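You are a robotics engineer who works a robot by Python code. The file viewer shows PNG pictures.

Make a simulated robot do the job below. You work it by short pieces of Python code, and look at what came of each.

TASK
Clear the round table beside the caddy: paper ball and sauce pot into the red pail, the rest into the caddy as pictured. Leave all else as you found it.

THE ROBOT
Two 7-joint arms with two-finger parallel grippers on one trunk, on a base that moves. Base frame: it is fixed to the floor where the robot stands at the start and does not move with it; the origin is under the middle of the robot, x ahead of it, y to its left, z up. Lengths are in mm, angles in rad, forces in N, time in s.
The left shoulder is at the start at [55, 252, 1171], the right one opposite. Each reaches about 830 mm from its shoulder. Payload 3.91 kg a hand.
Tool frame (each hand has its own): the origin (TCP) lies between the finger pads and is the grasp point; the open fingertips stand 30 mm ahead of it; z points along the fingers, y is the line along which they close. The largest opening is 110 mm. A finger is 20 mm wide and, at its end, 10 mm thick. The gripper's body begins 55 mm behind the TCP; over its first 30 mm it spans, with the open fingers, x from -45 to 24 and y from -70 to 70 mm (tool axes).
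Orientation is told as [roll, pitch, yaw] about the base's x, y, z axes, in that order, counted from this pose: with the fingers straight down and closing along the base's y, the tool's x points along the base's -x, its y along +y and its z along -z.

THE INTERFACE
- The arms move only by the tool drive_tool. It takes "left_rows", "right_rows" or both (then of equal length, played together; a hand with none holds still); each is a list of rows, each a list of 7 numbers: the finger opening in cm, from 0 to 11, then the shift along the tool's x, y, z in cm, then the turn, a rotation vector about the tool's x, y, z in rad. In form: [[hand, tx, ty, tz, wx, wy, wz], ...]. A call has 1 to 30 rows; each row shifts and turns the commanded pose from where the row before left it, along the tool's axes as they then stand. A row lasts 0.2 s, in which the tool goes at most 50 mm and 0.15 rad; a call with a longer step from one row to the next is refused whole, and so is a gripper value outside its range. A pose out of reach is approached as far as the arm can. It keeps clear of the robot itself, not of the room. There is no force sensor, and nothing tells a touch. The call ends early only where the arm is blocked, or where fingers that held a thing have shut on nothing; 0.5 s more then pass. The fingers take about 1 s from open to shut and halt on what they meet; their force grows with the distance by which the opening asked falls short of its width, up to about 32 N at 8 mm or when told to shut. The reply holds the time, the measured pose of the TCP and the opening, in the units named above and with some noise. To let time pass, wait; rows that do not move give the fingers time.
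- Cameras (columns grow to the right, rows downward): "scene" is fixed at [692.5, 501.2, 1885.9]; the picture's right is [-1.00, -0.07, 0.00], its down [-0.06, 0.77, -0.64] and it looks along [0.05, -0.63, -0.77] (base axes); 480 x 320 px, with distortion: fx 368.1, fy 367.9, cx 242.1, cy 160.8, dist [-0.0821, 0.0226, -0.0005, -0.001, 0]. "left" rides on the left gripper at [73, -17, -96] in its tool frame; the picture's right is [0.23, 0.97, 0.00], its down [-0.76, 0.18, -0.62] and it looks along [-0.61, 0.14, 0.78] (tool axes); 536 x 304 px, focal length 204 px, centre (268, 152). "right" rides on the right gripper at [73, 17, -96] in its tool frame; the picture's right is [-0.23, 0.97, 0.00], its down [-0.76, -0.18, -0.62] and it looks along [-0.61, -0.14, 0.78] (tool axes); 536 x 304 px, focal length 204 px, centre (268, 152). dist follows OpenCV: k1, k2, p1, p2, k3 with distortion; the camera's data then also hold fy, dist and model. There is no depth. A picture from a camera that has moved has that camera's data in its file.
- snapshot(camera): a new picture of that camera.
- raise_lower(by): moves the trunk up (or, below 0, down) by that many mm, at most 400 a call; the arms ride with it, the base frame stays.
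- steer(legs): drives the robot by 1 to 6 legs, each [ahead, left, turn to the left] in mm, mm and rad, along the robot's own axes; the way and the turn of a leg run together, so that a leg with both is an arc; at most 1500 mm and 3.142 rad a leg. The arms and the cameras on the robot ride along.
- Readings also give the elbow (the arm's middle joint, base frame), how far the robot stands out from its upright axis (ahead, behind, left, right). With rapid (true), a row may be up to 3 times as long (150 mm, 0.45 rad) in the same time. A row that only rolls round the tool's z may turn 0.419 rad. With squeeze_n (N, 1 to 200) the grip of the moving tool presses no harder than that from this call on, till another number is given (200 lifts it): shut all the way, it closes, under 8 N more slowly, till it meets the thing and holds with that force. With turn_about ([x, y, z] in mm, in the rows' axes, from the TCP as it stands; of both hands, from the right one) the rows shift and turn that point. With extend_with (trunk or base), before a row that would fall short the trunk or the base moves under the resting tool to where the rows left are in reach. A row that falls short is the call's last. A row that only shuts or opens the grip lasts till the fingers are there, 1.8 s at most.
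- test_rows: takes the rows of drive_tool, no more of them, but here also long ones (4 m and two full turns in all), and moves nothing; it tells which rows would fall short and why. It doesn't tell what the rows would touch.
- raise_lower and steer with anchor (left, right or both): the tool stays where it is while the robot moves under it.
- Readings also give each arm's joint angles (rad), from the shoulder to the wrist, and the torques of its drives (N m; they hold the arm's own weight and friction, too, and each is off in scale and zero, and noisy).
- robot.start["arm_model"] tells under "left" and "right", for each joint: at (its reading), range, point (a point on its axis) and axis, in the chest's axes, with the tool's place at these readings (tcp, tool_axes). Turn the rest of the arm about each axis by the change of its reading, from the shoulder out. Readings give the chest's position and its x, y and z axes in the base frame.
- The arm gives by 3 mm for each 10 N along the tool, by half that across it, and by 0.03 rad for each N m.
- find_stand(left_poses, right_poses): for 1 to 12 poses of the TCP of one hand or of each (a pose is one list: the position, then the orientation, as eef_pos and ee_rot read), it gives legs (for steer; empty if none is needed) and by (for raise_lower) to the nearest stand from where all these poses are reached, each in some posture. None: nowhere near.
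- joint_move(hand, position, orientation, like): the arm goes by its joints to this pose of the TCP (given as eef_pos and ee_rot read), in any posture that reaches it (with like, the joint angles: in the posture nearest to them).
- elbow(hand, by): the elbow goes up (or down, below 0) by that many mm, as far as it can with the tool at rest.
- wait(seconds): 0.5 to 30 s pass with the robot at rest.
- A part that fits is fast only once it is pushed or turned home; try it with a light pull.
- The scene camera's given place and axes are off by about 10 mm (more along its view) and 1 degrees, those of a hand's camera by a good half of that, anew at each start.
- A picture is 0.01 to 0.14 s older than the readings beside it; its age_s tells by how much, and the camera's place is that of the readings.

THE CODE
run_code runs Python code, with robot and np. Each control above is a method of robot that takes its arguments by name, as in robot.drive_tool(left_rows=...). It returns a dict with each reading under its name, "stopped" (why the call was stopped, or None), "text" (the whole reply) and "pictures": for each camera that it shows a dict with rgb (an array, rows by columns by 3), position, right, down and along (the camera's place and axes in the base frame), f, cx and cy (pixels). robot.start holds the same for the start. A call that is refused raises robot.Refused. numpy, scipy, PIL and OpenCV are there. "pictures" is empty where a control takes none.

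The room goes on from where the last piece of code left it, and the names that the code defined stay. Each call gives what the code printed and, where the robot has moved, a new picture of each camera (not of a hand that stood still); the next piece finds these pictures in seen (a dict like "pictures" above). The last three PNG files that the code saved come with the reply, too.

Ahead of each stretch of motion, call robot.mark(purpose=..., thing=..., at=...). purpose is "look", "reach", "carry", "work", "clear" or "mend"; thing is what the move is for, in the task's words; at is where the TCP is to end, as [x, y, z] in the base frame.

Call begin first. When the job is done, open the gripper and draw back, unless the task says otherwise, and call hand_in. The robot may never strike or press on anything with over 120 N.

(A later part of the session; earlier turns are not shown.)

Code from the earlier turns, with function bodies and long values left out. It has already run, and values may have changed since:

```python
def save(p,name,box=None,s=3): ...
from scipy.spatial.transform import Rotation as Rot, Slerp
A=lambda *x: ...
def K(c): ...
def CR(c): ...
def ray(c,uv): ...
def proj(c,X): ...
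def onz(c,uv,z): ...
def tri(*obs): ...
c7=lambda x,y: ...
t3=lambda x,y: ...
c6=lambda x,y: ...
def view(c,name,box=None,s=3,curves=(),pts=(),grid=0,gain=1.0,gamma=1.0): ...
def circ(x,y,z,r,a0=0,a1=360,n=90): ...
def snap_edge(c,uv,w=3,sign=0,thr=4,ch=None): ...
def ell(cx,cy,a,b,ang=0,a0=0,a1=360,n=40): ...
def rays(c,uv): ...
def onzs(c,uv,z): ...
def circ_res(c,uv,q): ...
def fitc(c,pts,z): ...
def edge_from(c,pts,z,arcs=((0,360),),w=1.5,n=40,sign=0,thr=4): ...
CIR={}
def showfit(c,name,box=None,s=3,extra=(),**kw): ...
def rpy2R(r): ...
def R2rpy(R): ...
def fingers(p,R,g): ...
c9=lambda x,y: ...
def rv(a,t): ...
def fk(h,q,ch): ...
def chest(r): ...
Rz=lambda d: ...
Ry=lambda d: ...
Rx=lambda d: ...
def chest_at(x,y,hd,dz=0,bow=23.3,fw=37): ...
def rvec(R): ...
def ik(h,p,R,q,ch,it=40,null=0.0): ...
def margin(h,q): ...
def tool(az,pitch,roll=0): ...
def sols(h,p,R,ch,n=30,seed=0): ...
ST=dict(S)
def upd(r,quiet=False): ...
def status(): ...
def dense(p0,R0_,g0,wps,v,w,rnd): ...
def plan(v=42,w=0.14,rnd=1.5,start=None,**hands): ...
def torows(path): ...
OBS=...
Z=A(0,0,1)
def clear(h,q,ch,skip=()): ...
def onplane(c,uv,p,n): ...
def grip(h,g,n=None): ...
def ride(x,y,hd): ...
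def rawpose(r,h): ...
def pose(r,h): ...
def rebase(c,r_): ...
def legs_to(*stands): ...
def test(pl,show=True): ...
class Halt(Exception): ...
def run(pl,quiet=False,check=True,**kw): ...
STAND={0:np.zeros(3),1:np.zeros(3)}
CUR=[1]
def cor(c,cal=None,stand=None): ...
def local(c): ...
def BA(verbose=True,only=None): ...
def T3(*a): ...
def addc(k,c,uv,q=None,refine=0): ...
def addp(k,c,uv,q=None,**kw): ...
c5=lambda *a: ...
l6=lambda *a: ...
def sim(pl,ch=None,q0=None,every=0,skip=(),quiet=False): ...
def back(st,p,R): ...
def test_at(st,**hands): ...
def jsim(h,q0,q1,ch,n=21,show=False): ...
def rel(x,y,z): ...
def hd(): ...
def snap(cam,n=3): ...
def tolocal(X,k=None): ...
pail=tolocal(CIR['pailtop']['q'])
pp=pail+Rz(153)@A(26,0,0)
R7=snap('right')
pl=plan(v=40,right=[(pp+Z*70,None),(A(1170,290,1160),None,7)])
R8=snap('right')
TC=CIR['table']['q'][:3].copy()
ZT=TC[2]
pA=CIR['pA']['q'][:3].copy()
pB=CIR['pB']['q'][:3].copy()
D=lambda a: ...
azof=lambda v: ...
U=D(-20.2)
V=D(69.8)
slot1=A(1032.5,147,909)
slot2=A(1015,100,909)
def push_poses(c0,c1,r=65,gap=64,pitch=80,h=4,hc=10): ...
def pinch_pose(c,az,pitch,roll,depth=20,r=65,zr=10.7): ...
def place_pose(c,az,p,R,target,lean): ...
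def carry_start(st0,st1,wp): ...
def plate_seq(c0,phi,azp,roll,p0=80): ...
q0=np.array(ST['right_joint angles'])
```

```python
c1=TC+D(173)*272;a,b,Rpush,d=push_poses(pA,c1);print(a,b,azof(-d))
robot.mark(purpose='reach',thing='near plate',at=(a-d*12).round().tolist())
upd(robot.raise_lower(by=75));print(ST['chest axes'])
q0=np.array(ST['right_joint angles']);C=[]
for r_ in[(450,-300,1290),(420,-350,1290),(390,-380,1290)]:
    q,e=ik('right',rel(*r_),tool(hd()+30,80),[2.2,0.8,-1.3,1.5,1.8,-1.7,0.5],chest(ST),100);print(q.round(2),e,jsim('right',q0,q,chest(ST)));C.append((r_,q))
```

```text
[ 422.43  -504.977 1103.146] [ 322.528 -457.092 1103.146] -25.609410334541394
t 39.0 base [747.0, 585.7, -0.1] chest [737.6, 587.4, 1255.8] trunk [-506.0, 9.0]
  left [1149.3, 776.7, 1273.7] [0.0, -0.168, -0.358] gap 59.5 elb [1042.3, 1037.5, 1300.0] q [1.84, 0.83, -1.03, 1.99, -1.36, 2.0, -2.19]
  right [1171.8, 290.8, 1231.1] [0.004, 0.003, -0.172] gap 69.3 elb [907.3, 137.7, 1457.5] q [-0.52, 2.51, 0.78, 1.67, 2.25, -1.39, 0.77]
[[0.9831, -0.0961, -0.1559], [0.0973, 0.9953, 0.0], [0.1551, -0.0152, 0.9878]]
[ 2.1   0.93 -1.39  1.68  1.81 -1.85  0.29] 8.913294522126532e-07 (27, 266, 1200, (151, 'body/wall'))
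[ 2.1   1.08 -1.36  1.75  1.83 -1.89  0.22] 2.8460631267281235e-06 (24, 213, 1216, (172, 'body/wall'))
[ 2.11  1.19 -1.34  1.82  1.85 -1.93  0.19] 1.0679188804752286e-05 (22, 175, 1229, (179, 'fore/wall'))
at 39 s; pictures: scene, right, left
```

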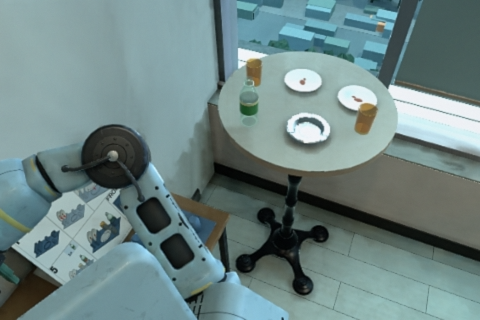

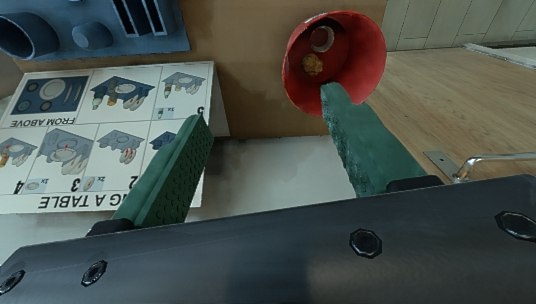

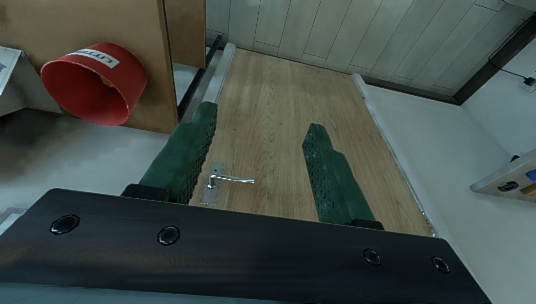

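```python
def chest_at(x,y,hd_,dz=77,bow=9,fw=-9.5): return A(x,y,1179+dz)+Rz(hd_)@A(fw,0,0),Rz(hd_)@Ry(bow)
for st in[(470,100,-64),(470,85,-62)]:
  ch=chest_at(*st)
  for c0,p0_,sl in((pA,80,slot1),(pB,62,slot2)):
        wp,info=plate_seq(c0,173,-20,-90,p0_);st1=(520,220,-10)
        pp_,Rpp=place_pose(*info,sl+Z*12,85)
        over=carry_start(st1,st,(pp_+Z*330-U*100-V*100,Rpp))
        q,e=ik('right',wp[0][0],wp[0][1],[2.0,0.8,-1.3,1.5,1.8,-1.7,0.5],ch,100)
        print(st,'start',q.round(2),round(e,3),over[0].round())
        r_=sim(plan(start={'right':wp[0]},right=wp[1:-1]),ch,{'right':q})
        r_=sim(plan(start={'right':(*wp[-2],0)},right=wp[-1:]+[over]),ch,r_)
        sim(plan(start={'right':carry_start(st,st1,over)},right=[(pp_+Z*90,Rpp),(pp_,Rpp)]),chest_at(*st1),r_)
r_,q=C[2]
r=upd(robot.joint_move(hand='right',position=rel(*r_).tolist(),orientation=R2rpy(tool(hd()+30,80)).tolist(),like=q.tolist()))
def steer_check(*stands,extra=None):
    L=legs_to(*stands);x,y,th=ST['robot x, y, heading'];best={}
    for l in L:
        for i in range(40):
            d=Rz(np.degrees(th+l[2]/80))@A(l[0],l[1],0)/40;x+=d[0];y+=d[1];th+=l[2]/40
            start,ch=ride(x,y,np.degrees(th))
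            for h in start:
                best[h]=min(best.get(h,(1e9,'')),clear(h,np.array(ST[h+'_joint angles']),ch))
                p,R,g=start[h];X=[p+R@A(0,s*(g*5+10),30) for s in(-1,1)]+[p+R@e for e in (extra or {}).get(h,[])]
                for k,(ox,oy,r,z0,z1) in OBS.items():
                    dd=min(np.hypot(max(0,np.hypot(t[0]-ox,t[1]-oy)-r),max(0,t[2]-z1,z0-t[2])) for t in X);best[h+' tips']=min(best.get(h+' tips',(1e9,'')),(round(dd),k))
            best['axis-table']=min(best.get('axis-table',1e9),round(np.hypot(x-TC[0],y-TC[1])-300))
            best['axis-side']=min(best.get('axis-side',1e9),round((A(781,-148,0)-A(x,y,0))@U))
    print(np.round(L,2).tolist(),best);return L
L=steer_check((470,100,-64))
```

```text
(470, 100, -64) start [ 1.9   0.81 -1.39  1.43  1.65 -1.72 -0.02] 0.0 [ 579. -285. 1325.]
right rows 25 err 0.001 margin 0.21 q2min 0.81 clear (29, 'body/t1') q [ 2.43  2.14 -2.26  1.97  2.28 -0.91 -2.76] elb [ -64.  -49. 1136.]
right rows 24 err 0.001 margin 0.05 q2min 0.56 clear (95, 'body/table') q [ 2.18  0.56 -1.36  1.77  2.   -1.55  1.49] elb [ 228. -324. 1389.]
right rows 11 err 0.001 margin 0.45 q2min 0.29 clear (109, 'upper/bottle') q [ 1.61  0.29 -1.64  1.45  1.47 -1.09  1.33] elb [ 795. -152. 1212.]
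(470, 100, -64) start [ 1.86  0.33 -1.34  0.76  1.57 -1.37 -0.24] 0.0 [ 531. -298. 1325.]
right rows 30 err 0.001 margin 0.20 q2min 0.33 clear (30, 'body/t1') q [ 2.41  2.13 -2.26  1.97  2.29 -0.91 -2.76] elb [ -64.  -49. 1138.]
right rows 24 err 0.001 margin 0.08 q2min 0.70 clear (95, 'body/table') q [ 2.18  0.7  -1.35  1.85  2.03 -1.59  1.44] elb [ 183. -323. 1378.]
right rows 11 err 0.001 margin 0.42 q2min 0.44 clear (70, 'upper/bottle') q [ 1.6   0.44 -1.64  1.58  1.46 -1.1   1.31] elb [ 773. -196. 1212.]
(470, 85, -62) start [ 1.9   0.89 -1.38  1.55  1.67 -1.72  0.05] 0.0 [ 593. -295. 1325.]
right rows 25 err 0.001 margin 0.23 q2min 0.89 clear (29, 'body/t1') q [ 2.43  2.27 -2.19  2.03  2.2  -0.99 -2.7 ] elb [ -51.  -47. 1113.]
right rows 24 err 0.024 margin 0.03 q2min 0.55 clear (95, 'body/table') q [ 2.16  0.55 -1.33  1.77  1.98 -1.57  1.5 ] elb [ 246. -350. 1383.]
right rows 11 err 0.001 margin 0.44 q2min 0.29 clear (108, 'upper/bottle') q [ 1.6   0.29 -1.63  1.45  1.46 -1.1   1.33] elb [ 794. -153. 1210.]
(470, 85, -62) start [ 1.85  0.45 -1.35  0.97  1.56 -1.37 -0.11] 0.001 [ 545. -311. 1325.]
right rows 30 err 0.001 margin 0.23 q2min 0.45 clear (30, 'body/t1') q [ 2.42  2.27 -2.19  2.03  2.2  -0.98 -2.7 ] elb [ -52.  -47. 1115.]
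right rows 24 err 0.004 margin 0.03 q2min 0.69 clear (95, 'body/table') q [ 2.15  0.69 -1.32  1.85  2.02 -1.6   1.45] elb [ 200. -350. 1373.]
right rows 11 err 0.001 margin 0.41 q2min 0.44 clear (68, 'upper/bottle') q [ 1.6   0.44 -1.62  1.58  1.45 -1.1   1.31] elb [ 773. -196. 1210.]
t 45.2 base [747.0, 585.7, -0.1] chest [737.1, 586.3, 1257.1] trunk [-506.0, 9.0]
  left [1148.0, 776.4, 1276.8] [0.003, -0.174, -0.363] gap 59.5 elb [1041.4, 1039.4, 1298.6] q [1.85, 0.83, -1.03, 1.99, -1.36, 2.0, -2.19]
  right [1098.1, 168.8, 1288.7] [-0.002, -0.176, 0.422] gap 69.3 elb [841.6, 23.1, 1308.0] q [2.04, 1.19, -1.25, 1.82, 1.83, -1.95, 0.2]
[[52.6, -581.61, -1.02]] {'left': (191, 'body/bottle'), 'left tips': (194, 'bottle'), 'right': (100, 'upper/t1'), 'right tips': (42, 'bottle'), 'axis-table': 267, 'axis-side': 252}
at 45 s; pictures: scene, right
```

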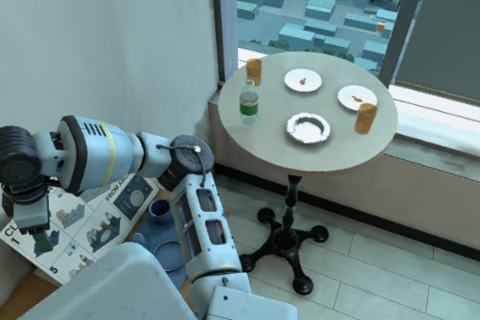

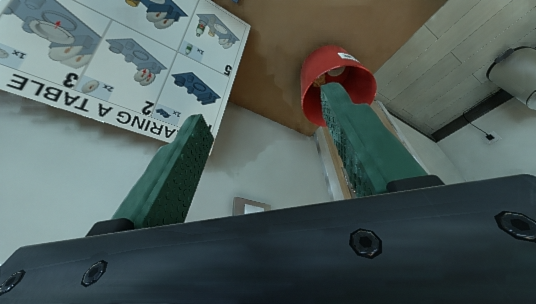

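```python
L=steer_check((610,390,-22),(470,100,-64))
upd(robot.steer(legs=L));STAND[3]=np.zeros(3);CUR[0]=3
R9=snap('right');L9=snap('left')
pl=plan(right=[(a-d*14+Z*130,Rpush,6.4),(a-d*14+Z*60,None)]);sim(pl);run(pl)
R10=snap('right');showfit(R9,'a.png');showfit(R10,'b.png',extra=fingers(*R10['tool']));showfit(L9,'c.png')
```

```text
[[-86.4, -223.58, -0.28], [97.56, -314.57, -0.73]] {'left': (191, 'body/bottle'), 'left tips': (194, 'bottle'), 'right': (101, 'upper/t1'), 'right tips': (60, 'bottle'), 'axis-table': 267, 'axis-side': 286}
t 50.9 base [477.9, 96.2, -1.118] chest [470.3, 106.1, 1257.2] trunk [-506.0, 8.0]
  left [850.4, -142.4, 1275.9] [0.001, -0.176, -1.377] gap 59.5 elb [1017.5, 83.6, 1299.7] q [1.85, 0.83, -1.03, 1.99, -1.36, 2.0, -2.19]
  right [304.0, -419.8, 1290.1] [-0.003, -0.178, -0.594] gap 69.3 elb [47.1, -278.5, 1307.0] q [2.04, 1.19, -1.25, 1.82, 1.83, -1.95, 0.2]
right rows 8 err 0.001 margin 0.07 q2min 0.84 clear (104, 'body/t1') q [ 1.89  0.86 -1.53  1.51  1.67 -1.57 -0.01] elb [ 147. -337. 1294.]
right miss [ 1.  -1.5 -2.8] [ 0.1 -0.1 -0.1] gap 63.2 read-fk [0.3 1.  1.8]
t 52.8 base [477.7, 96.0, -1.118] chest [469.6, 105.5, 1255.8] trunk [-506.0, 8.0]
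  left [847.5, -143.4, 1277.1] [0.001, -0.176, -1.377] gap 59.5 elb [1017.5, 83.6, 1299.7] q [1.85, 0.83, -1.03, 1.99, -1.36, 2.0, -2.19]
  right [436.3, -511.5, 1162.2] [0.003, -0.175, -0.45] gap 63.2 elb [150.5, -340.8, 1270.4] q [1.78, 0.85, -1.36, 1.51, 1.59, -1.64, -0.0]
at 53 s; pictures: scene, right, left, a.png, b.png, c.png
```

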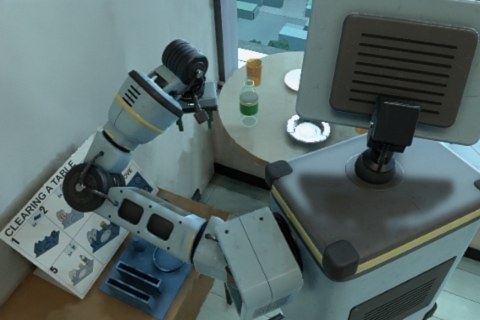

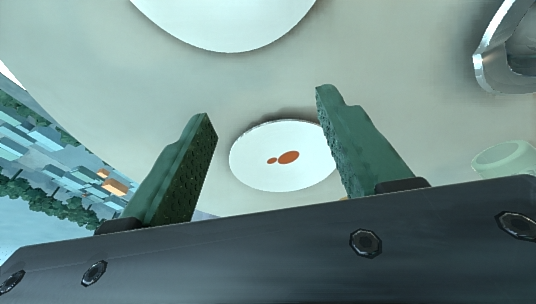

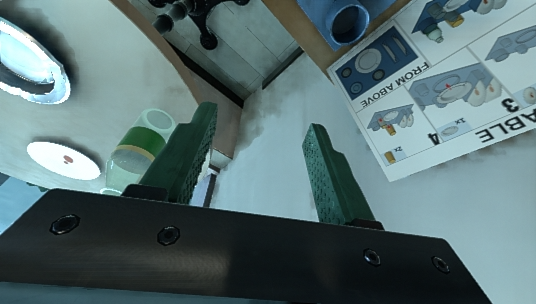

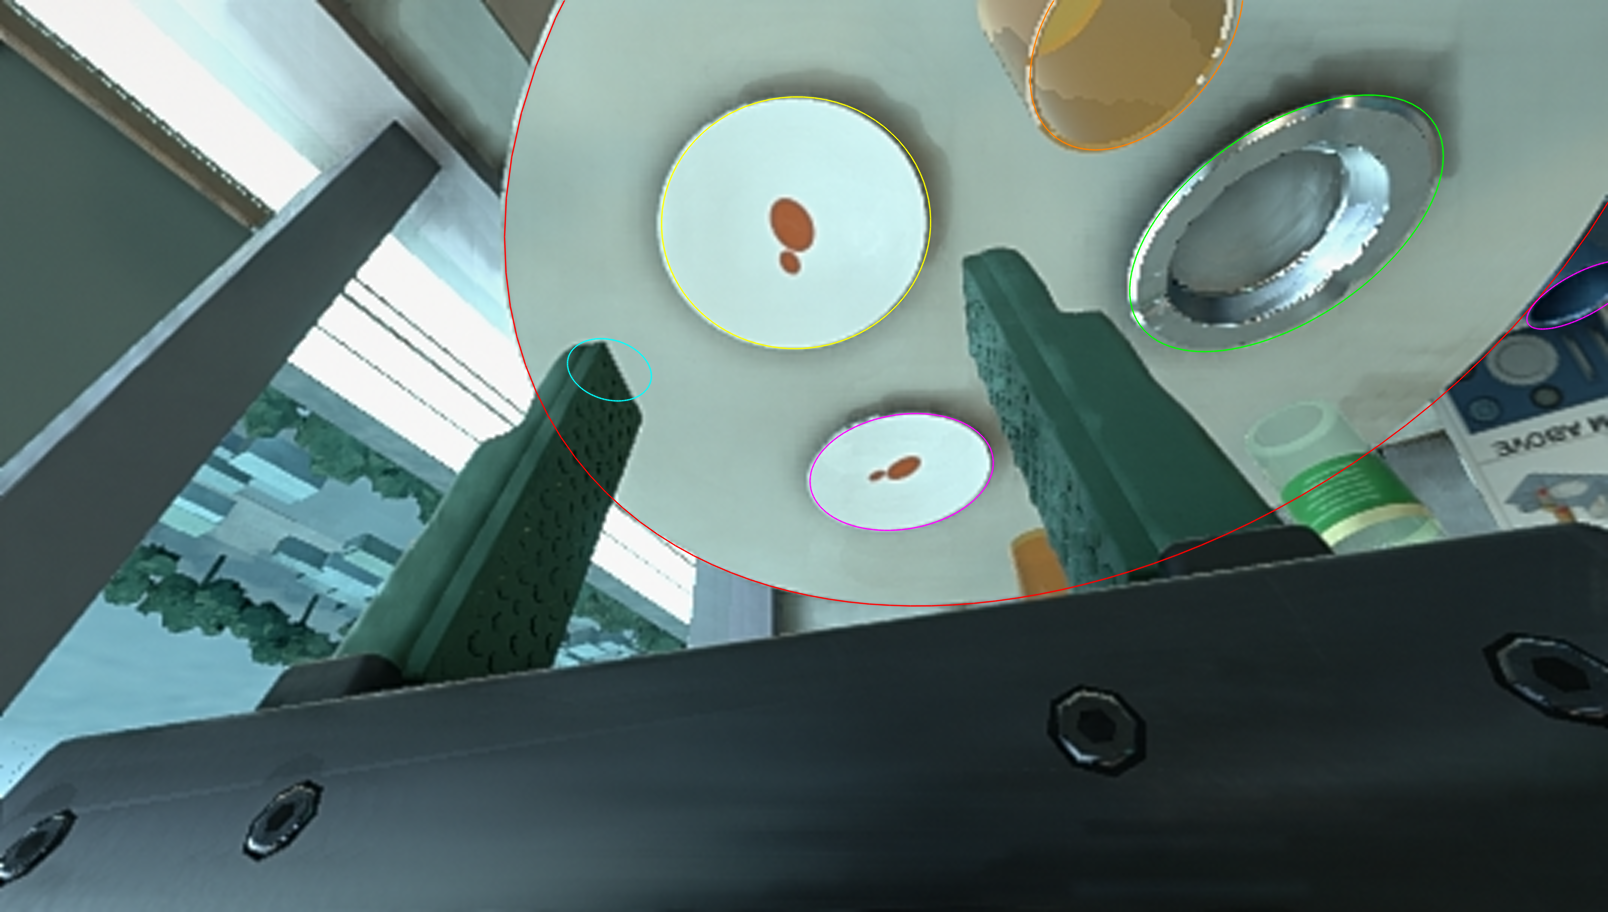

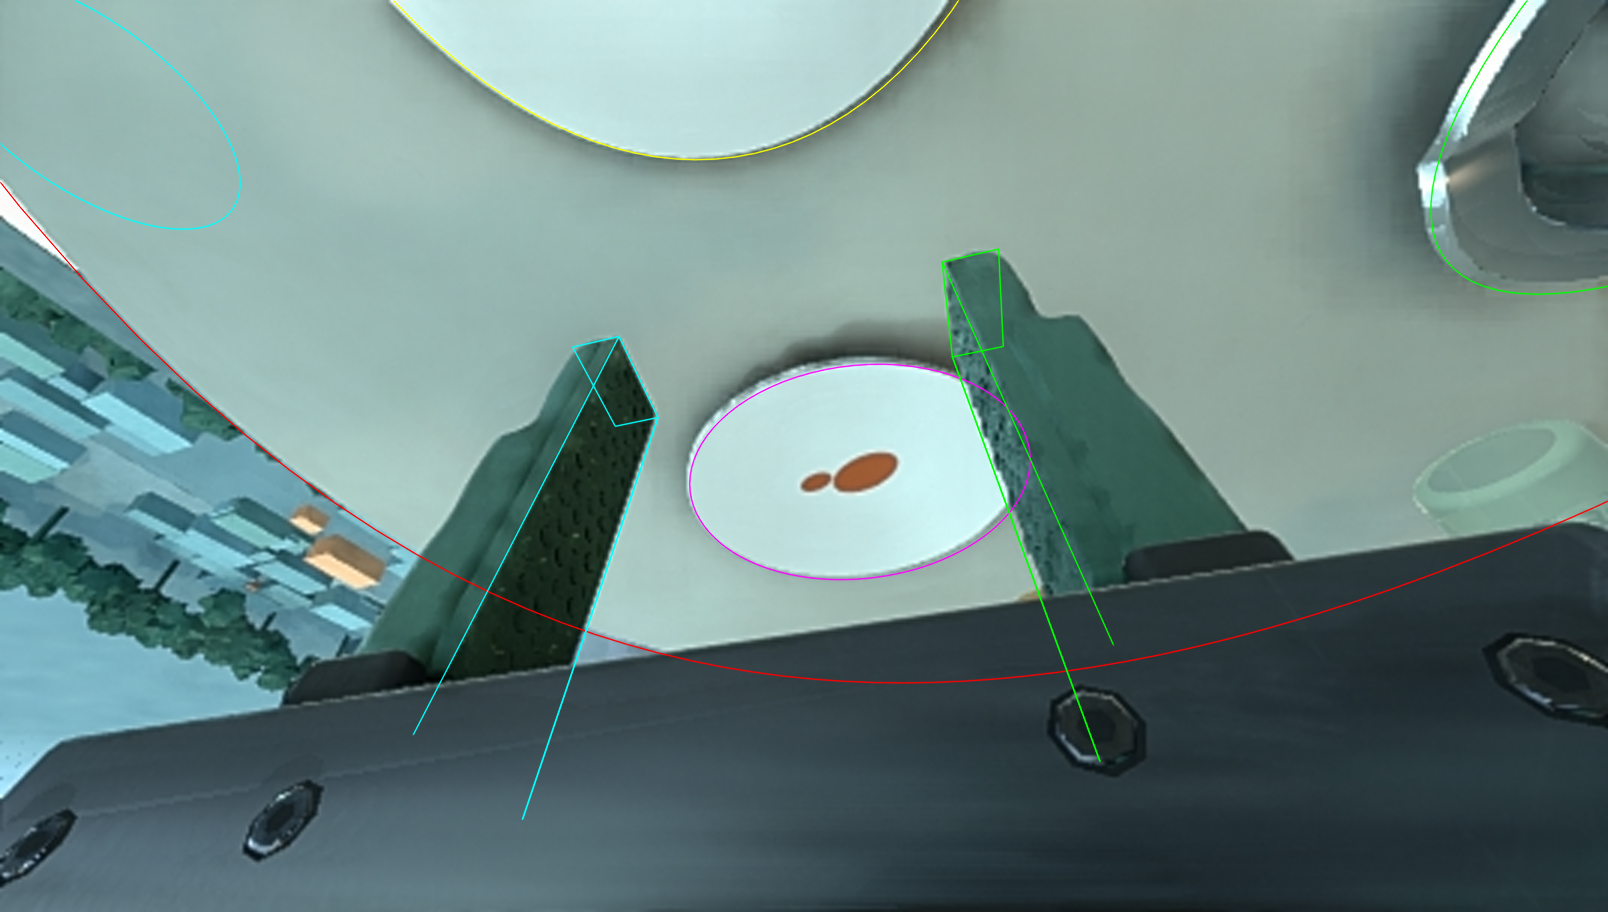

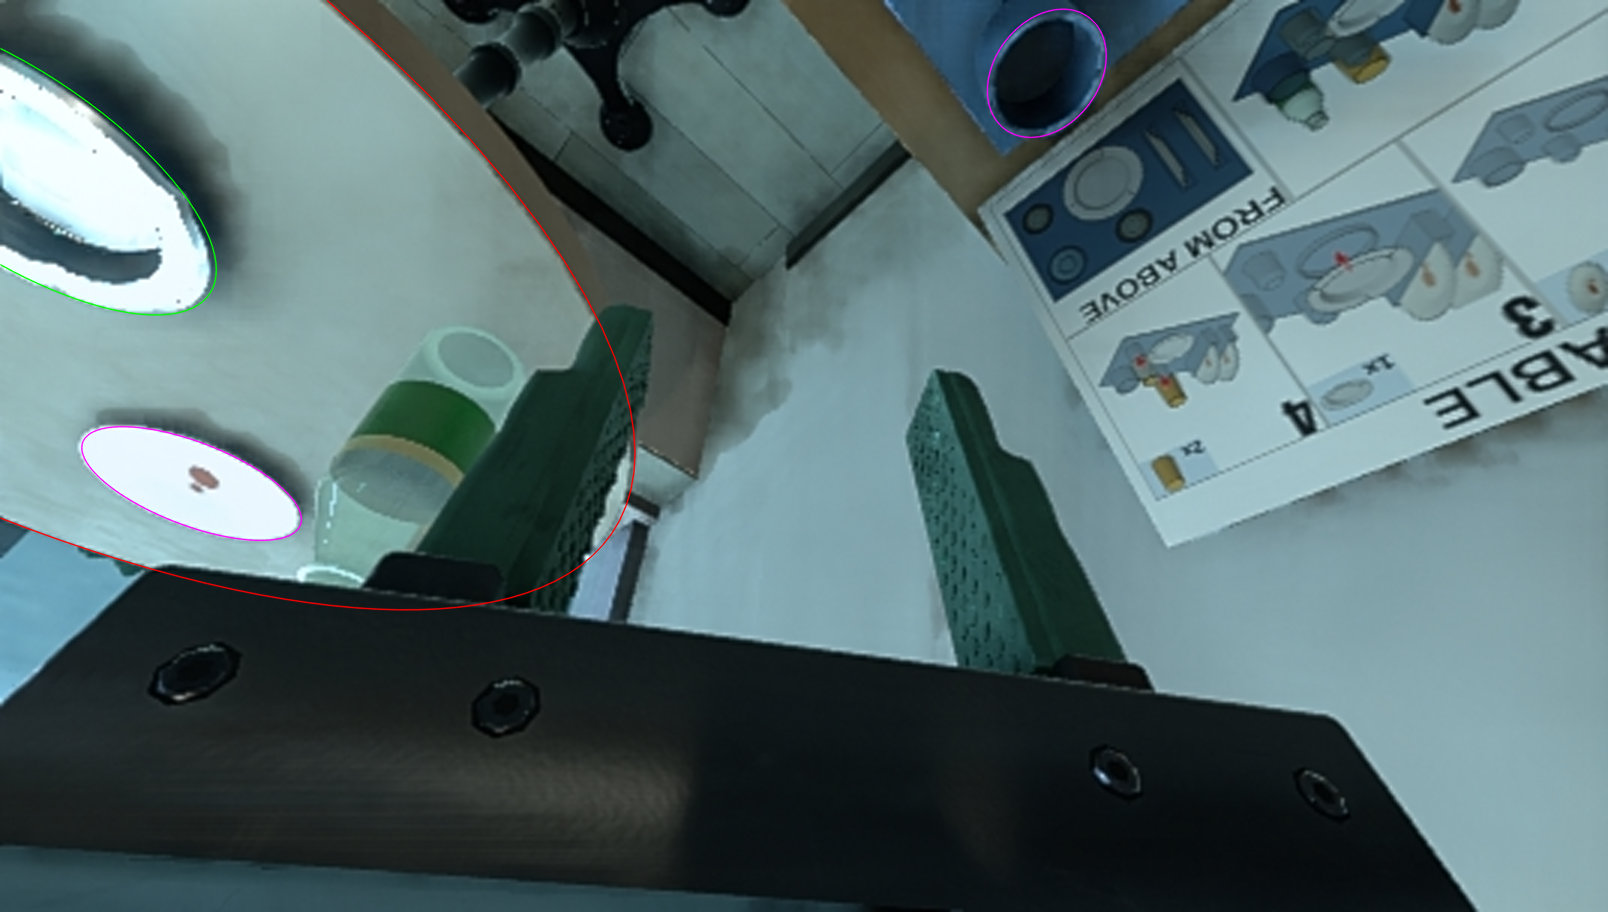

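```python
def pose(r,h):
    p,R=fk(h,r[h+'_joint angles'],chest(r))[:2];p2,R2=rawpose(r,h)
    return (p+p2)/2,Rot.from_matrix([R,R,R2]).mean().as_matrix()
azp=-20;pP,RP=pinch_pose(c1,azp,20,-90)
pre=[(b-d*8+Z*55,Rpush),(pP-RP[:,2]*60+Z*75,RP,3.2),(pP-RP[:,2]*55,RP)]
if not test(plan(right=[(a-d*14,Rpush),(b,None)]+pre+[(pP,RP),(pP+Z*100,RP)])): raise Halt
run(plan(v=24,right=[(a-d*13,Rpush)]),True)
robot.mark(purpose='work',thing='near plate',at=b.round().tolist())
run(plan(v=18,right=[(b,Rpush)]))
R11=snap('right');view(cor(R11),'a.png',s=2,curves=[circ(c1[0],c1[1],1080,65.3)])
robot.mark(purpose='reach',thing='near plate',at=pP.round().tolist())
pl=plan(right=pre);sim(pl,every=2)
for p,R,g in pl['right']:
    X=np.vstack(fingers(p,R,g*10)+[p+np.array([[x,y,-55] for x in(-45,24) for y in(-70,70)])@R.T]);m=np.hypot(*(X-c1)[:,:2].T)<75
    print(round(X[m,2].min()-1080) if m.any() else None,end=' ')
```

```text
every row is in reach
right miss [-1.2  0.1 -0.2] [ 0.  -0.2 -0.1] gap 63.2 read-fk [0.4 0.3 0.1]
right miss [-1.  -0.1  1.2] [-0.2  0.2 -0.1] gap 63.3 read-fk [ 0.5  0.9 -0.4]
t 56.1 base [477.7, 96.0, -1.118] chest [469.4, 105.8, 1256.1] trunk [-506.0, 8.0]
  left [847.6, -143.4, 1276.9] [0.001, -0.174, -1.377] gap 59.5 elb [1017.5, 83.6, 1299.7] q [1.85, 0.83, -1.03, 1.99, -1.36, 2.0, -2.19]
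  right [322.0, -456.3, 1103.9] [-0.005, -0.175, -0.448] gap 63.3 elb [35.7, -279.0, 1249.6] q [1.65, 1.25, -1.36, 1.89, 1.59, -1.54, -0.03]
    0 [ 321. -457. 1104.] [ 1.65  1.25 -1.36  1.9   1.59 -1.53 -0.02] [  35. -277. 1249.] (34, 'body/t1') 0.0
    2 [ 326. -459. 1147.] [ 1.73  1.22 -1.33  1.87  1.64 -1.62 -0.03] [  42. -283. 1261.] (54, 'body/t1') 0.0
    4 [ 305. -451. 1161.] [ 1.74  1.36 -1.31  1.99  1.6  -1.52 -0.21] [  10. -253. 1262.] (65, 'body/t1') 0.0
    6 [ 279. -440. 1163.] [ 1.71  1.54 -1.29  2.12  1.58 -1.33 -0.46] [ -28. -206. 1261.] (62, 'body/t1') 0.0
    8 [ 253. -429. 1166.] [ 1.68  1.72 -1.31  2.2   1.62 -1.11 -0.78] [ -57. -150. 1262.] (85, 'body/t1') 0.0
    10 [ 226. -419. 1169.] [ 1.69  1.89 -1.37  2.22  1.76 -0.9  -1.2 ] [ -74.  -97. 1262.] (119, 'body/table') 0.0
    12 [ 200. -408. 1172.] [ 1.77  2.02 -1.5   2.18  2.02 -0.8  -1.73] [ -81.  -55. 1250.] (130, 'body/table') 0.0
    14 [ 174. -398. 1174.] [ 1.95  2.1  -1.66  2.1   2.27 -0.88 -2.24] [ -80.  -32. 1219.] (151, 'body/table') 0.0
    16 [ 149. -387. 1174.] [ 2.16  2.15 -1.8   1.98  2.4  -1.07 -2.61] [ -74.  -26. 1181.] (175, 'body/table') 0.0
    18 [ 147. -387. 1114.] [ 2.29  2.2  -2.02  1.93  2.37 -1.08 -2.79] [ -66.  -22. 1149.] (156, 'body/table') 0.0
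right rows 19 err 0.001 margin 0.21 q2min 1.22 clear (34, 'body/t1') q [ 2.33  2.22 -2.07  1.92  2.34 -1.08 -2.8 ] elb [ -62.  -21. 1138.]
-7 6 36 45 44 43 42 41 42 42 44 45 48 55 95 109 None None None None
at 56 s; pictures: scene, right, a.png
```

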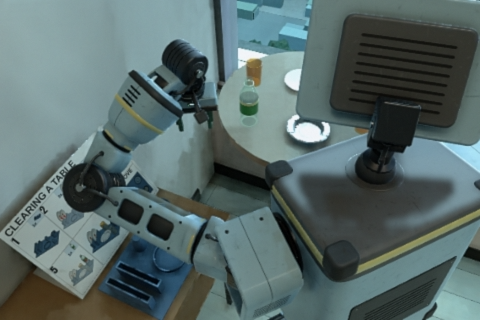

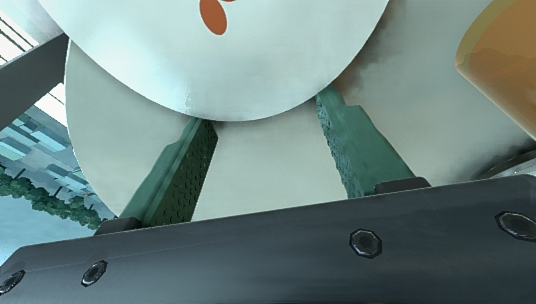

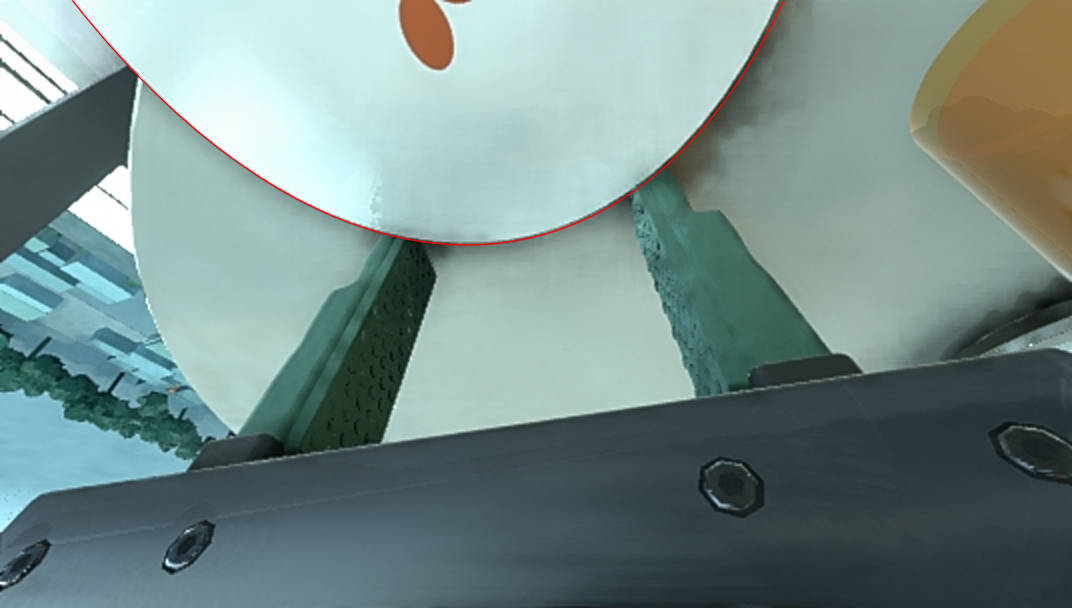

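```python
pl=plan(right=[(b-d*8+Z*50,Rpush),(pP-RP[:,2]*50+Z*50,RP,3.2),(pP-RP[:,2]*42,RP)])
def lowgap(pl,c,r=75,z=1080):
    out=[]
    for p,R,g in pl:
        X=np.vstack(fingers(p,R,g*10)+[p+np.array([[x,y,-55] for x in(-45,24) for y in(-70,70)])@R.T]);m=np.hypot(*(X-c)[:,:2].T)<r
        out.append(round(X[m,2].min()-z) if m.any() else None)
    return out
print(lowgap(pl['right'],c1))
run(pl)
R12=snap('right');view(cor(R12),'a.png',curves=[circ(c1[0],c1[1],1080,65.3),circ(*TC,300)]+fingers(pP,RP,3),gamma=1.2)
```

```text
[-7, 6, 33, 38, 35, 32, 30, 28, 27, 26, 26, 26, 27, 28, 42, 74, None, None, None]
right miss [-0.9 -1.2  1.2] [0.2 0.1 0.2] gap 33.9 read-fk [0.9 0.5 0.5]
t 60.2 base [477.7, 96.0, -1.118] chest [469.8, 105.3, 1255.7] trunk [-506.0, 8.0]
  left [847.7, -143.4, 1277.0] [0.001, -0.176, -1.377] gap 59.5 elb [1017.5, 83.6, 1299.7] q [1.85, 0.83, -1.03, 1.99, -1.36, 2.0, -2.19]
  right [159.4, -392.0, 1098.1] [-1.219, -0.004, 1.225] gap 33.9 elb [-62.0, -30.0, 1145.5] q [2.33, 2.19, -2.1, 1.92, 2.34, -1.05, -2.8]
at 60 s; pictures: scene, right, a.png
```

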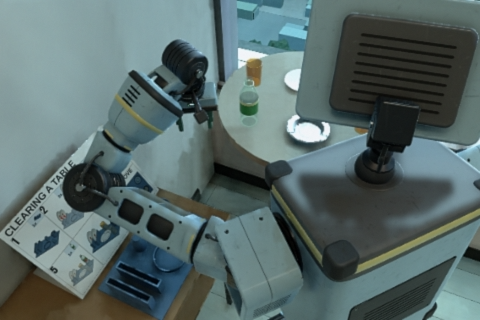

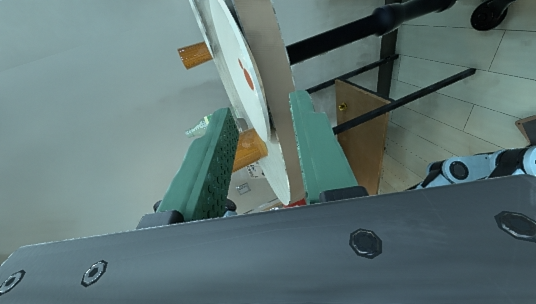

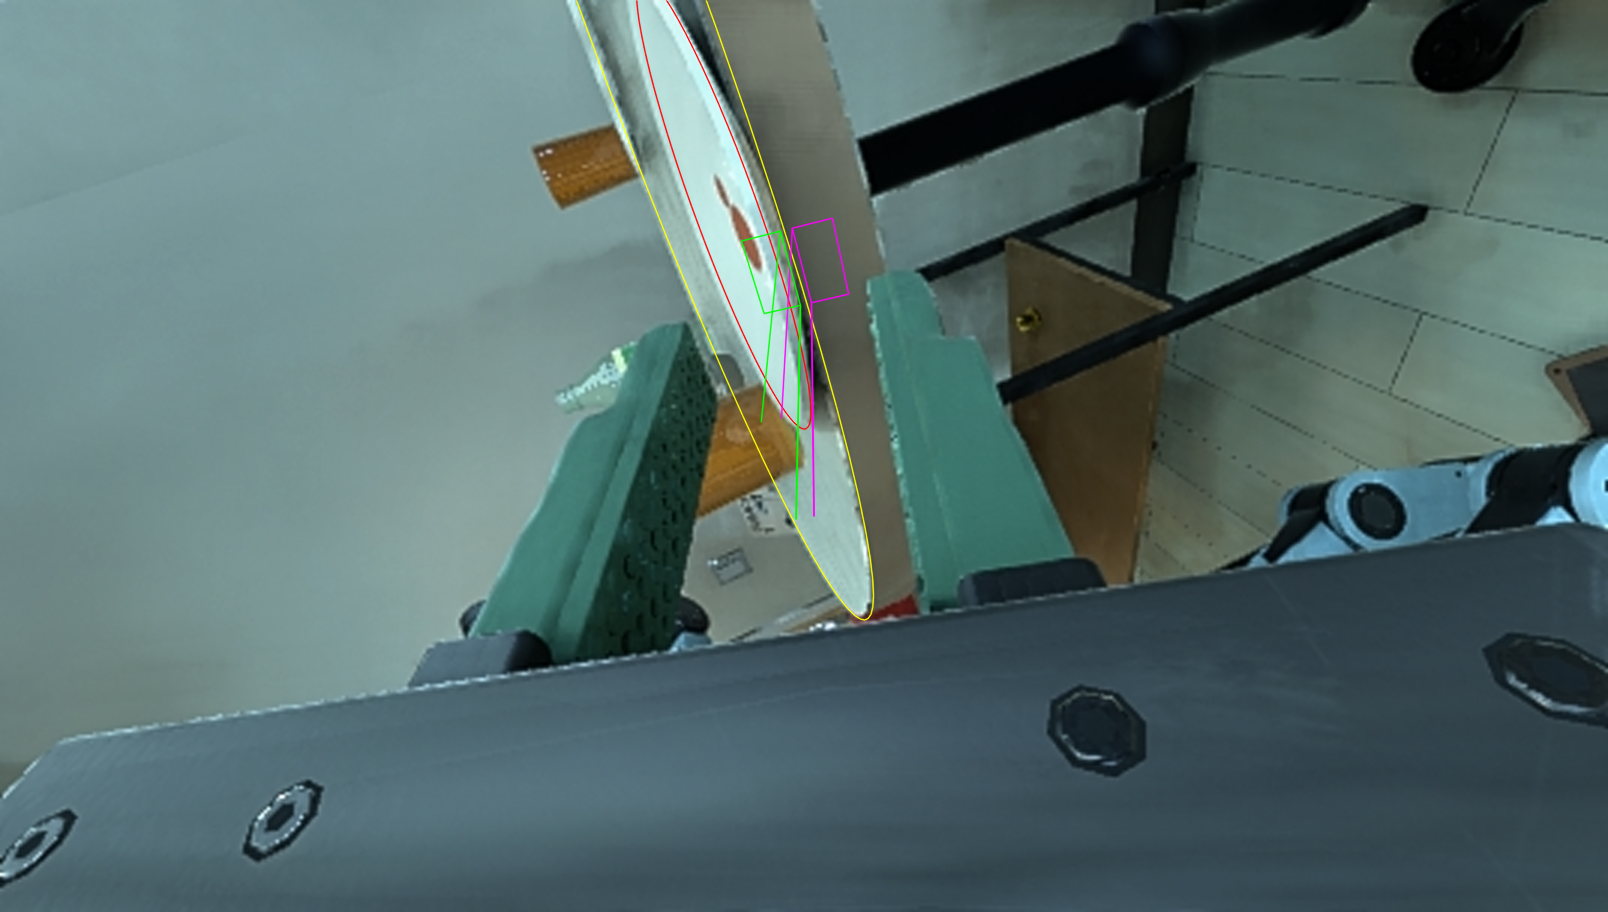

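```python
run(plan(v=20,right=[(pP+Z*1.0,RP)]),True)
R13=snap('right');cc=cor(R13)
view(cc,'a.png',(180,0,340,190),6,curves=[circ(c1[0],c1[1],1080.5,65.3),circ(c1[0],c1[1],1068.5,40)]+fingers(*pose(ST,'right'),3),gamma=1.3)
view(cor(R12),'b.png',(180,0,320,160),7,gamma=2.0)
```

```text
right miss [ 0.6  0.3 -1. ] [-0.1  0.1  0.3] gap 33.9 read-fk [ 0.5 -0.4  0.3]
at 61 s; pictures: scene, right, a.png, b.png
```

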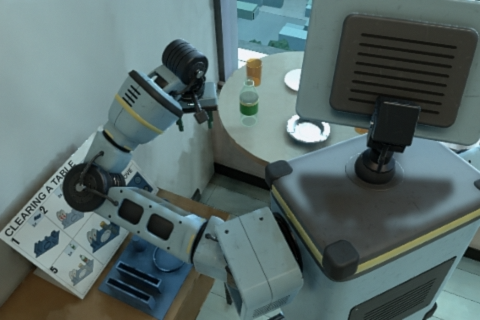

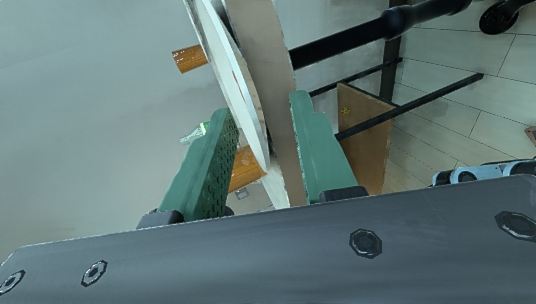

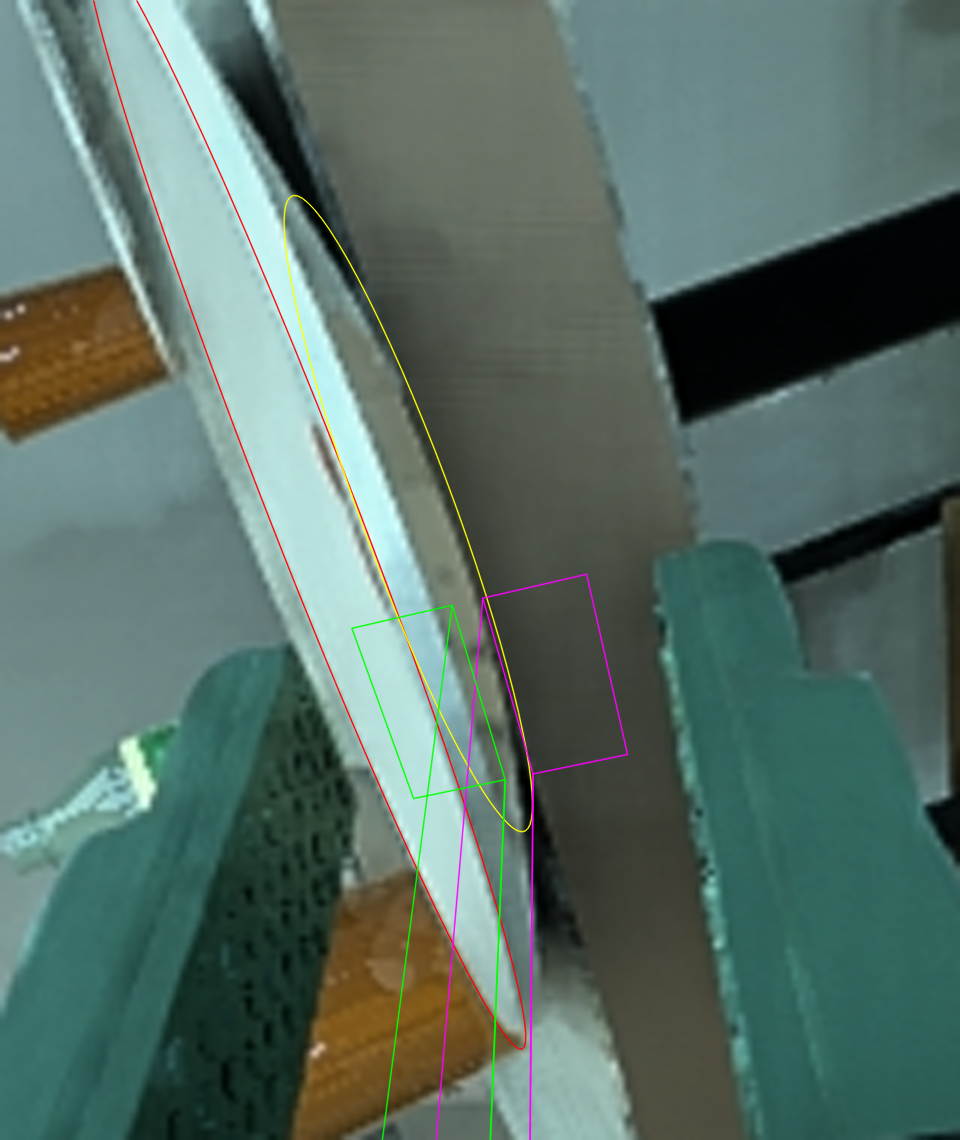

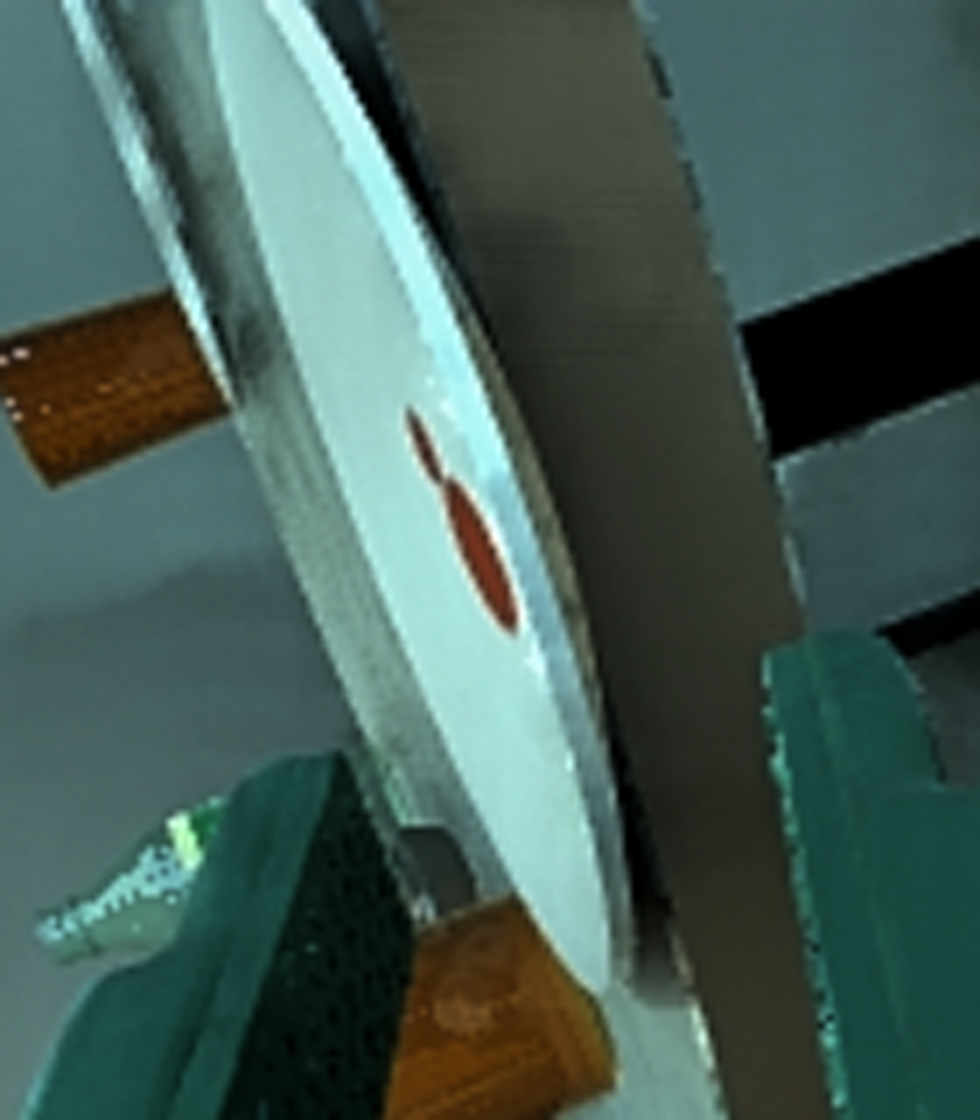

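```python
g=grip('right',0,200)
R14=snap('right');view(cor(R14),'a.png',(150,0,380,230),4,gamma=1.3)
robot.mark(purpose='carry',thing='near plate',at=[1025,130,995])
p,R=pose(ST,'right')
run(plan(v=30,right=[(p+Z*115-D(azp)*10,None)]))
R15=snap('right');view(cor(R15),'b.png',(150,0,380,230),5,gamma=1.3,grid=10)
```

```text
right gap 2.9 pos [198.2, -404.0, 1085.3]
right miss [ 1.  -0.8 -1.6] [0.5 1.3 0. ] gap 3.3 read-fk [0.8 0.5 0.5]
t 63.9 base [477.7, 96.0, -1.118] chest [469.6, 105.2, 1255.8] trunk [-506.0, 8.0]
  left [847.3, -143.0, 1276.0] [0.001, -0.174, -1.377] gap 59.5 elb [1017.0, 82.9, 1297.1] q [1.85, 0.83, -1.03, 1.99, -1.36, 2.0, -2.19]
  right [189.9, -401.3, 1198.5] [-1.218, 0.002, 1.224] gap 3.3 elb [-70.6, -59.7, 1171.9] q [2.3, 2.07, -1.86, 2.01, 2.33, -1.04, -2.5]
at 64 s; pictures: scene, right, a.png, b.png
```

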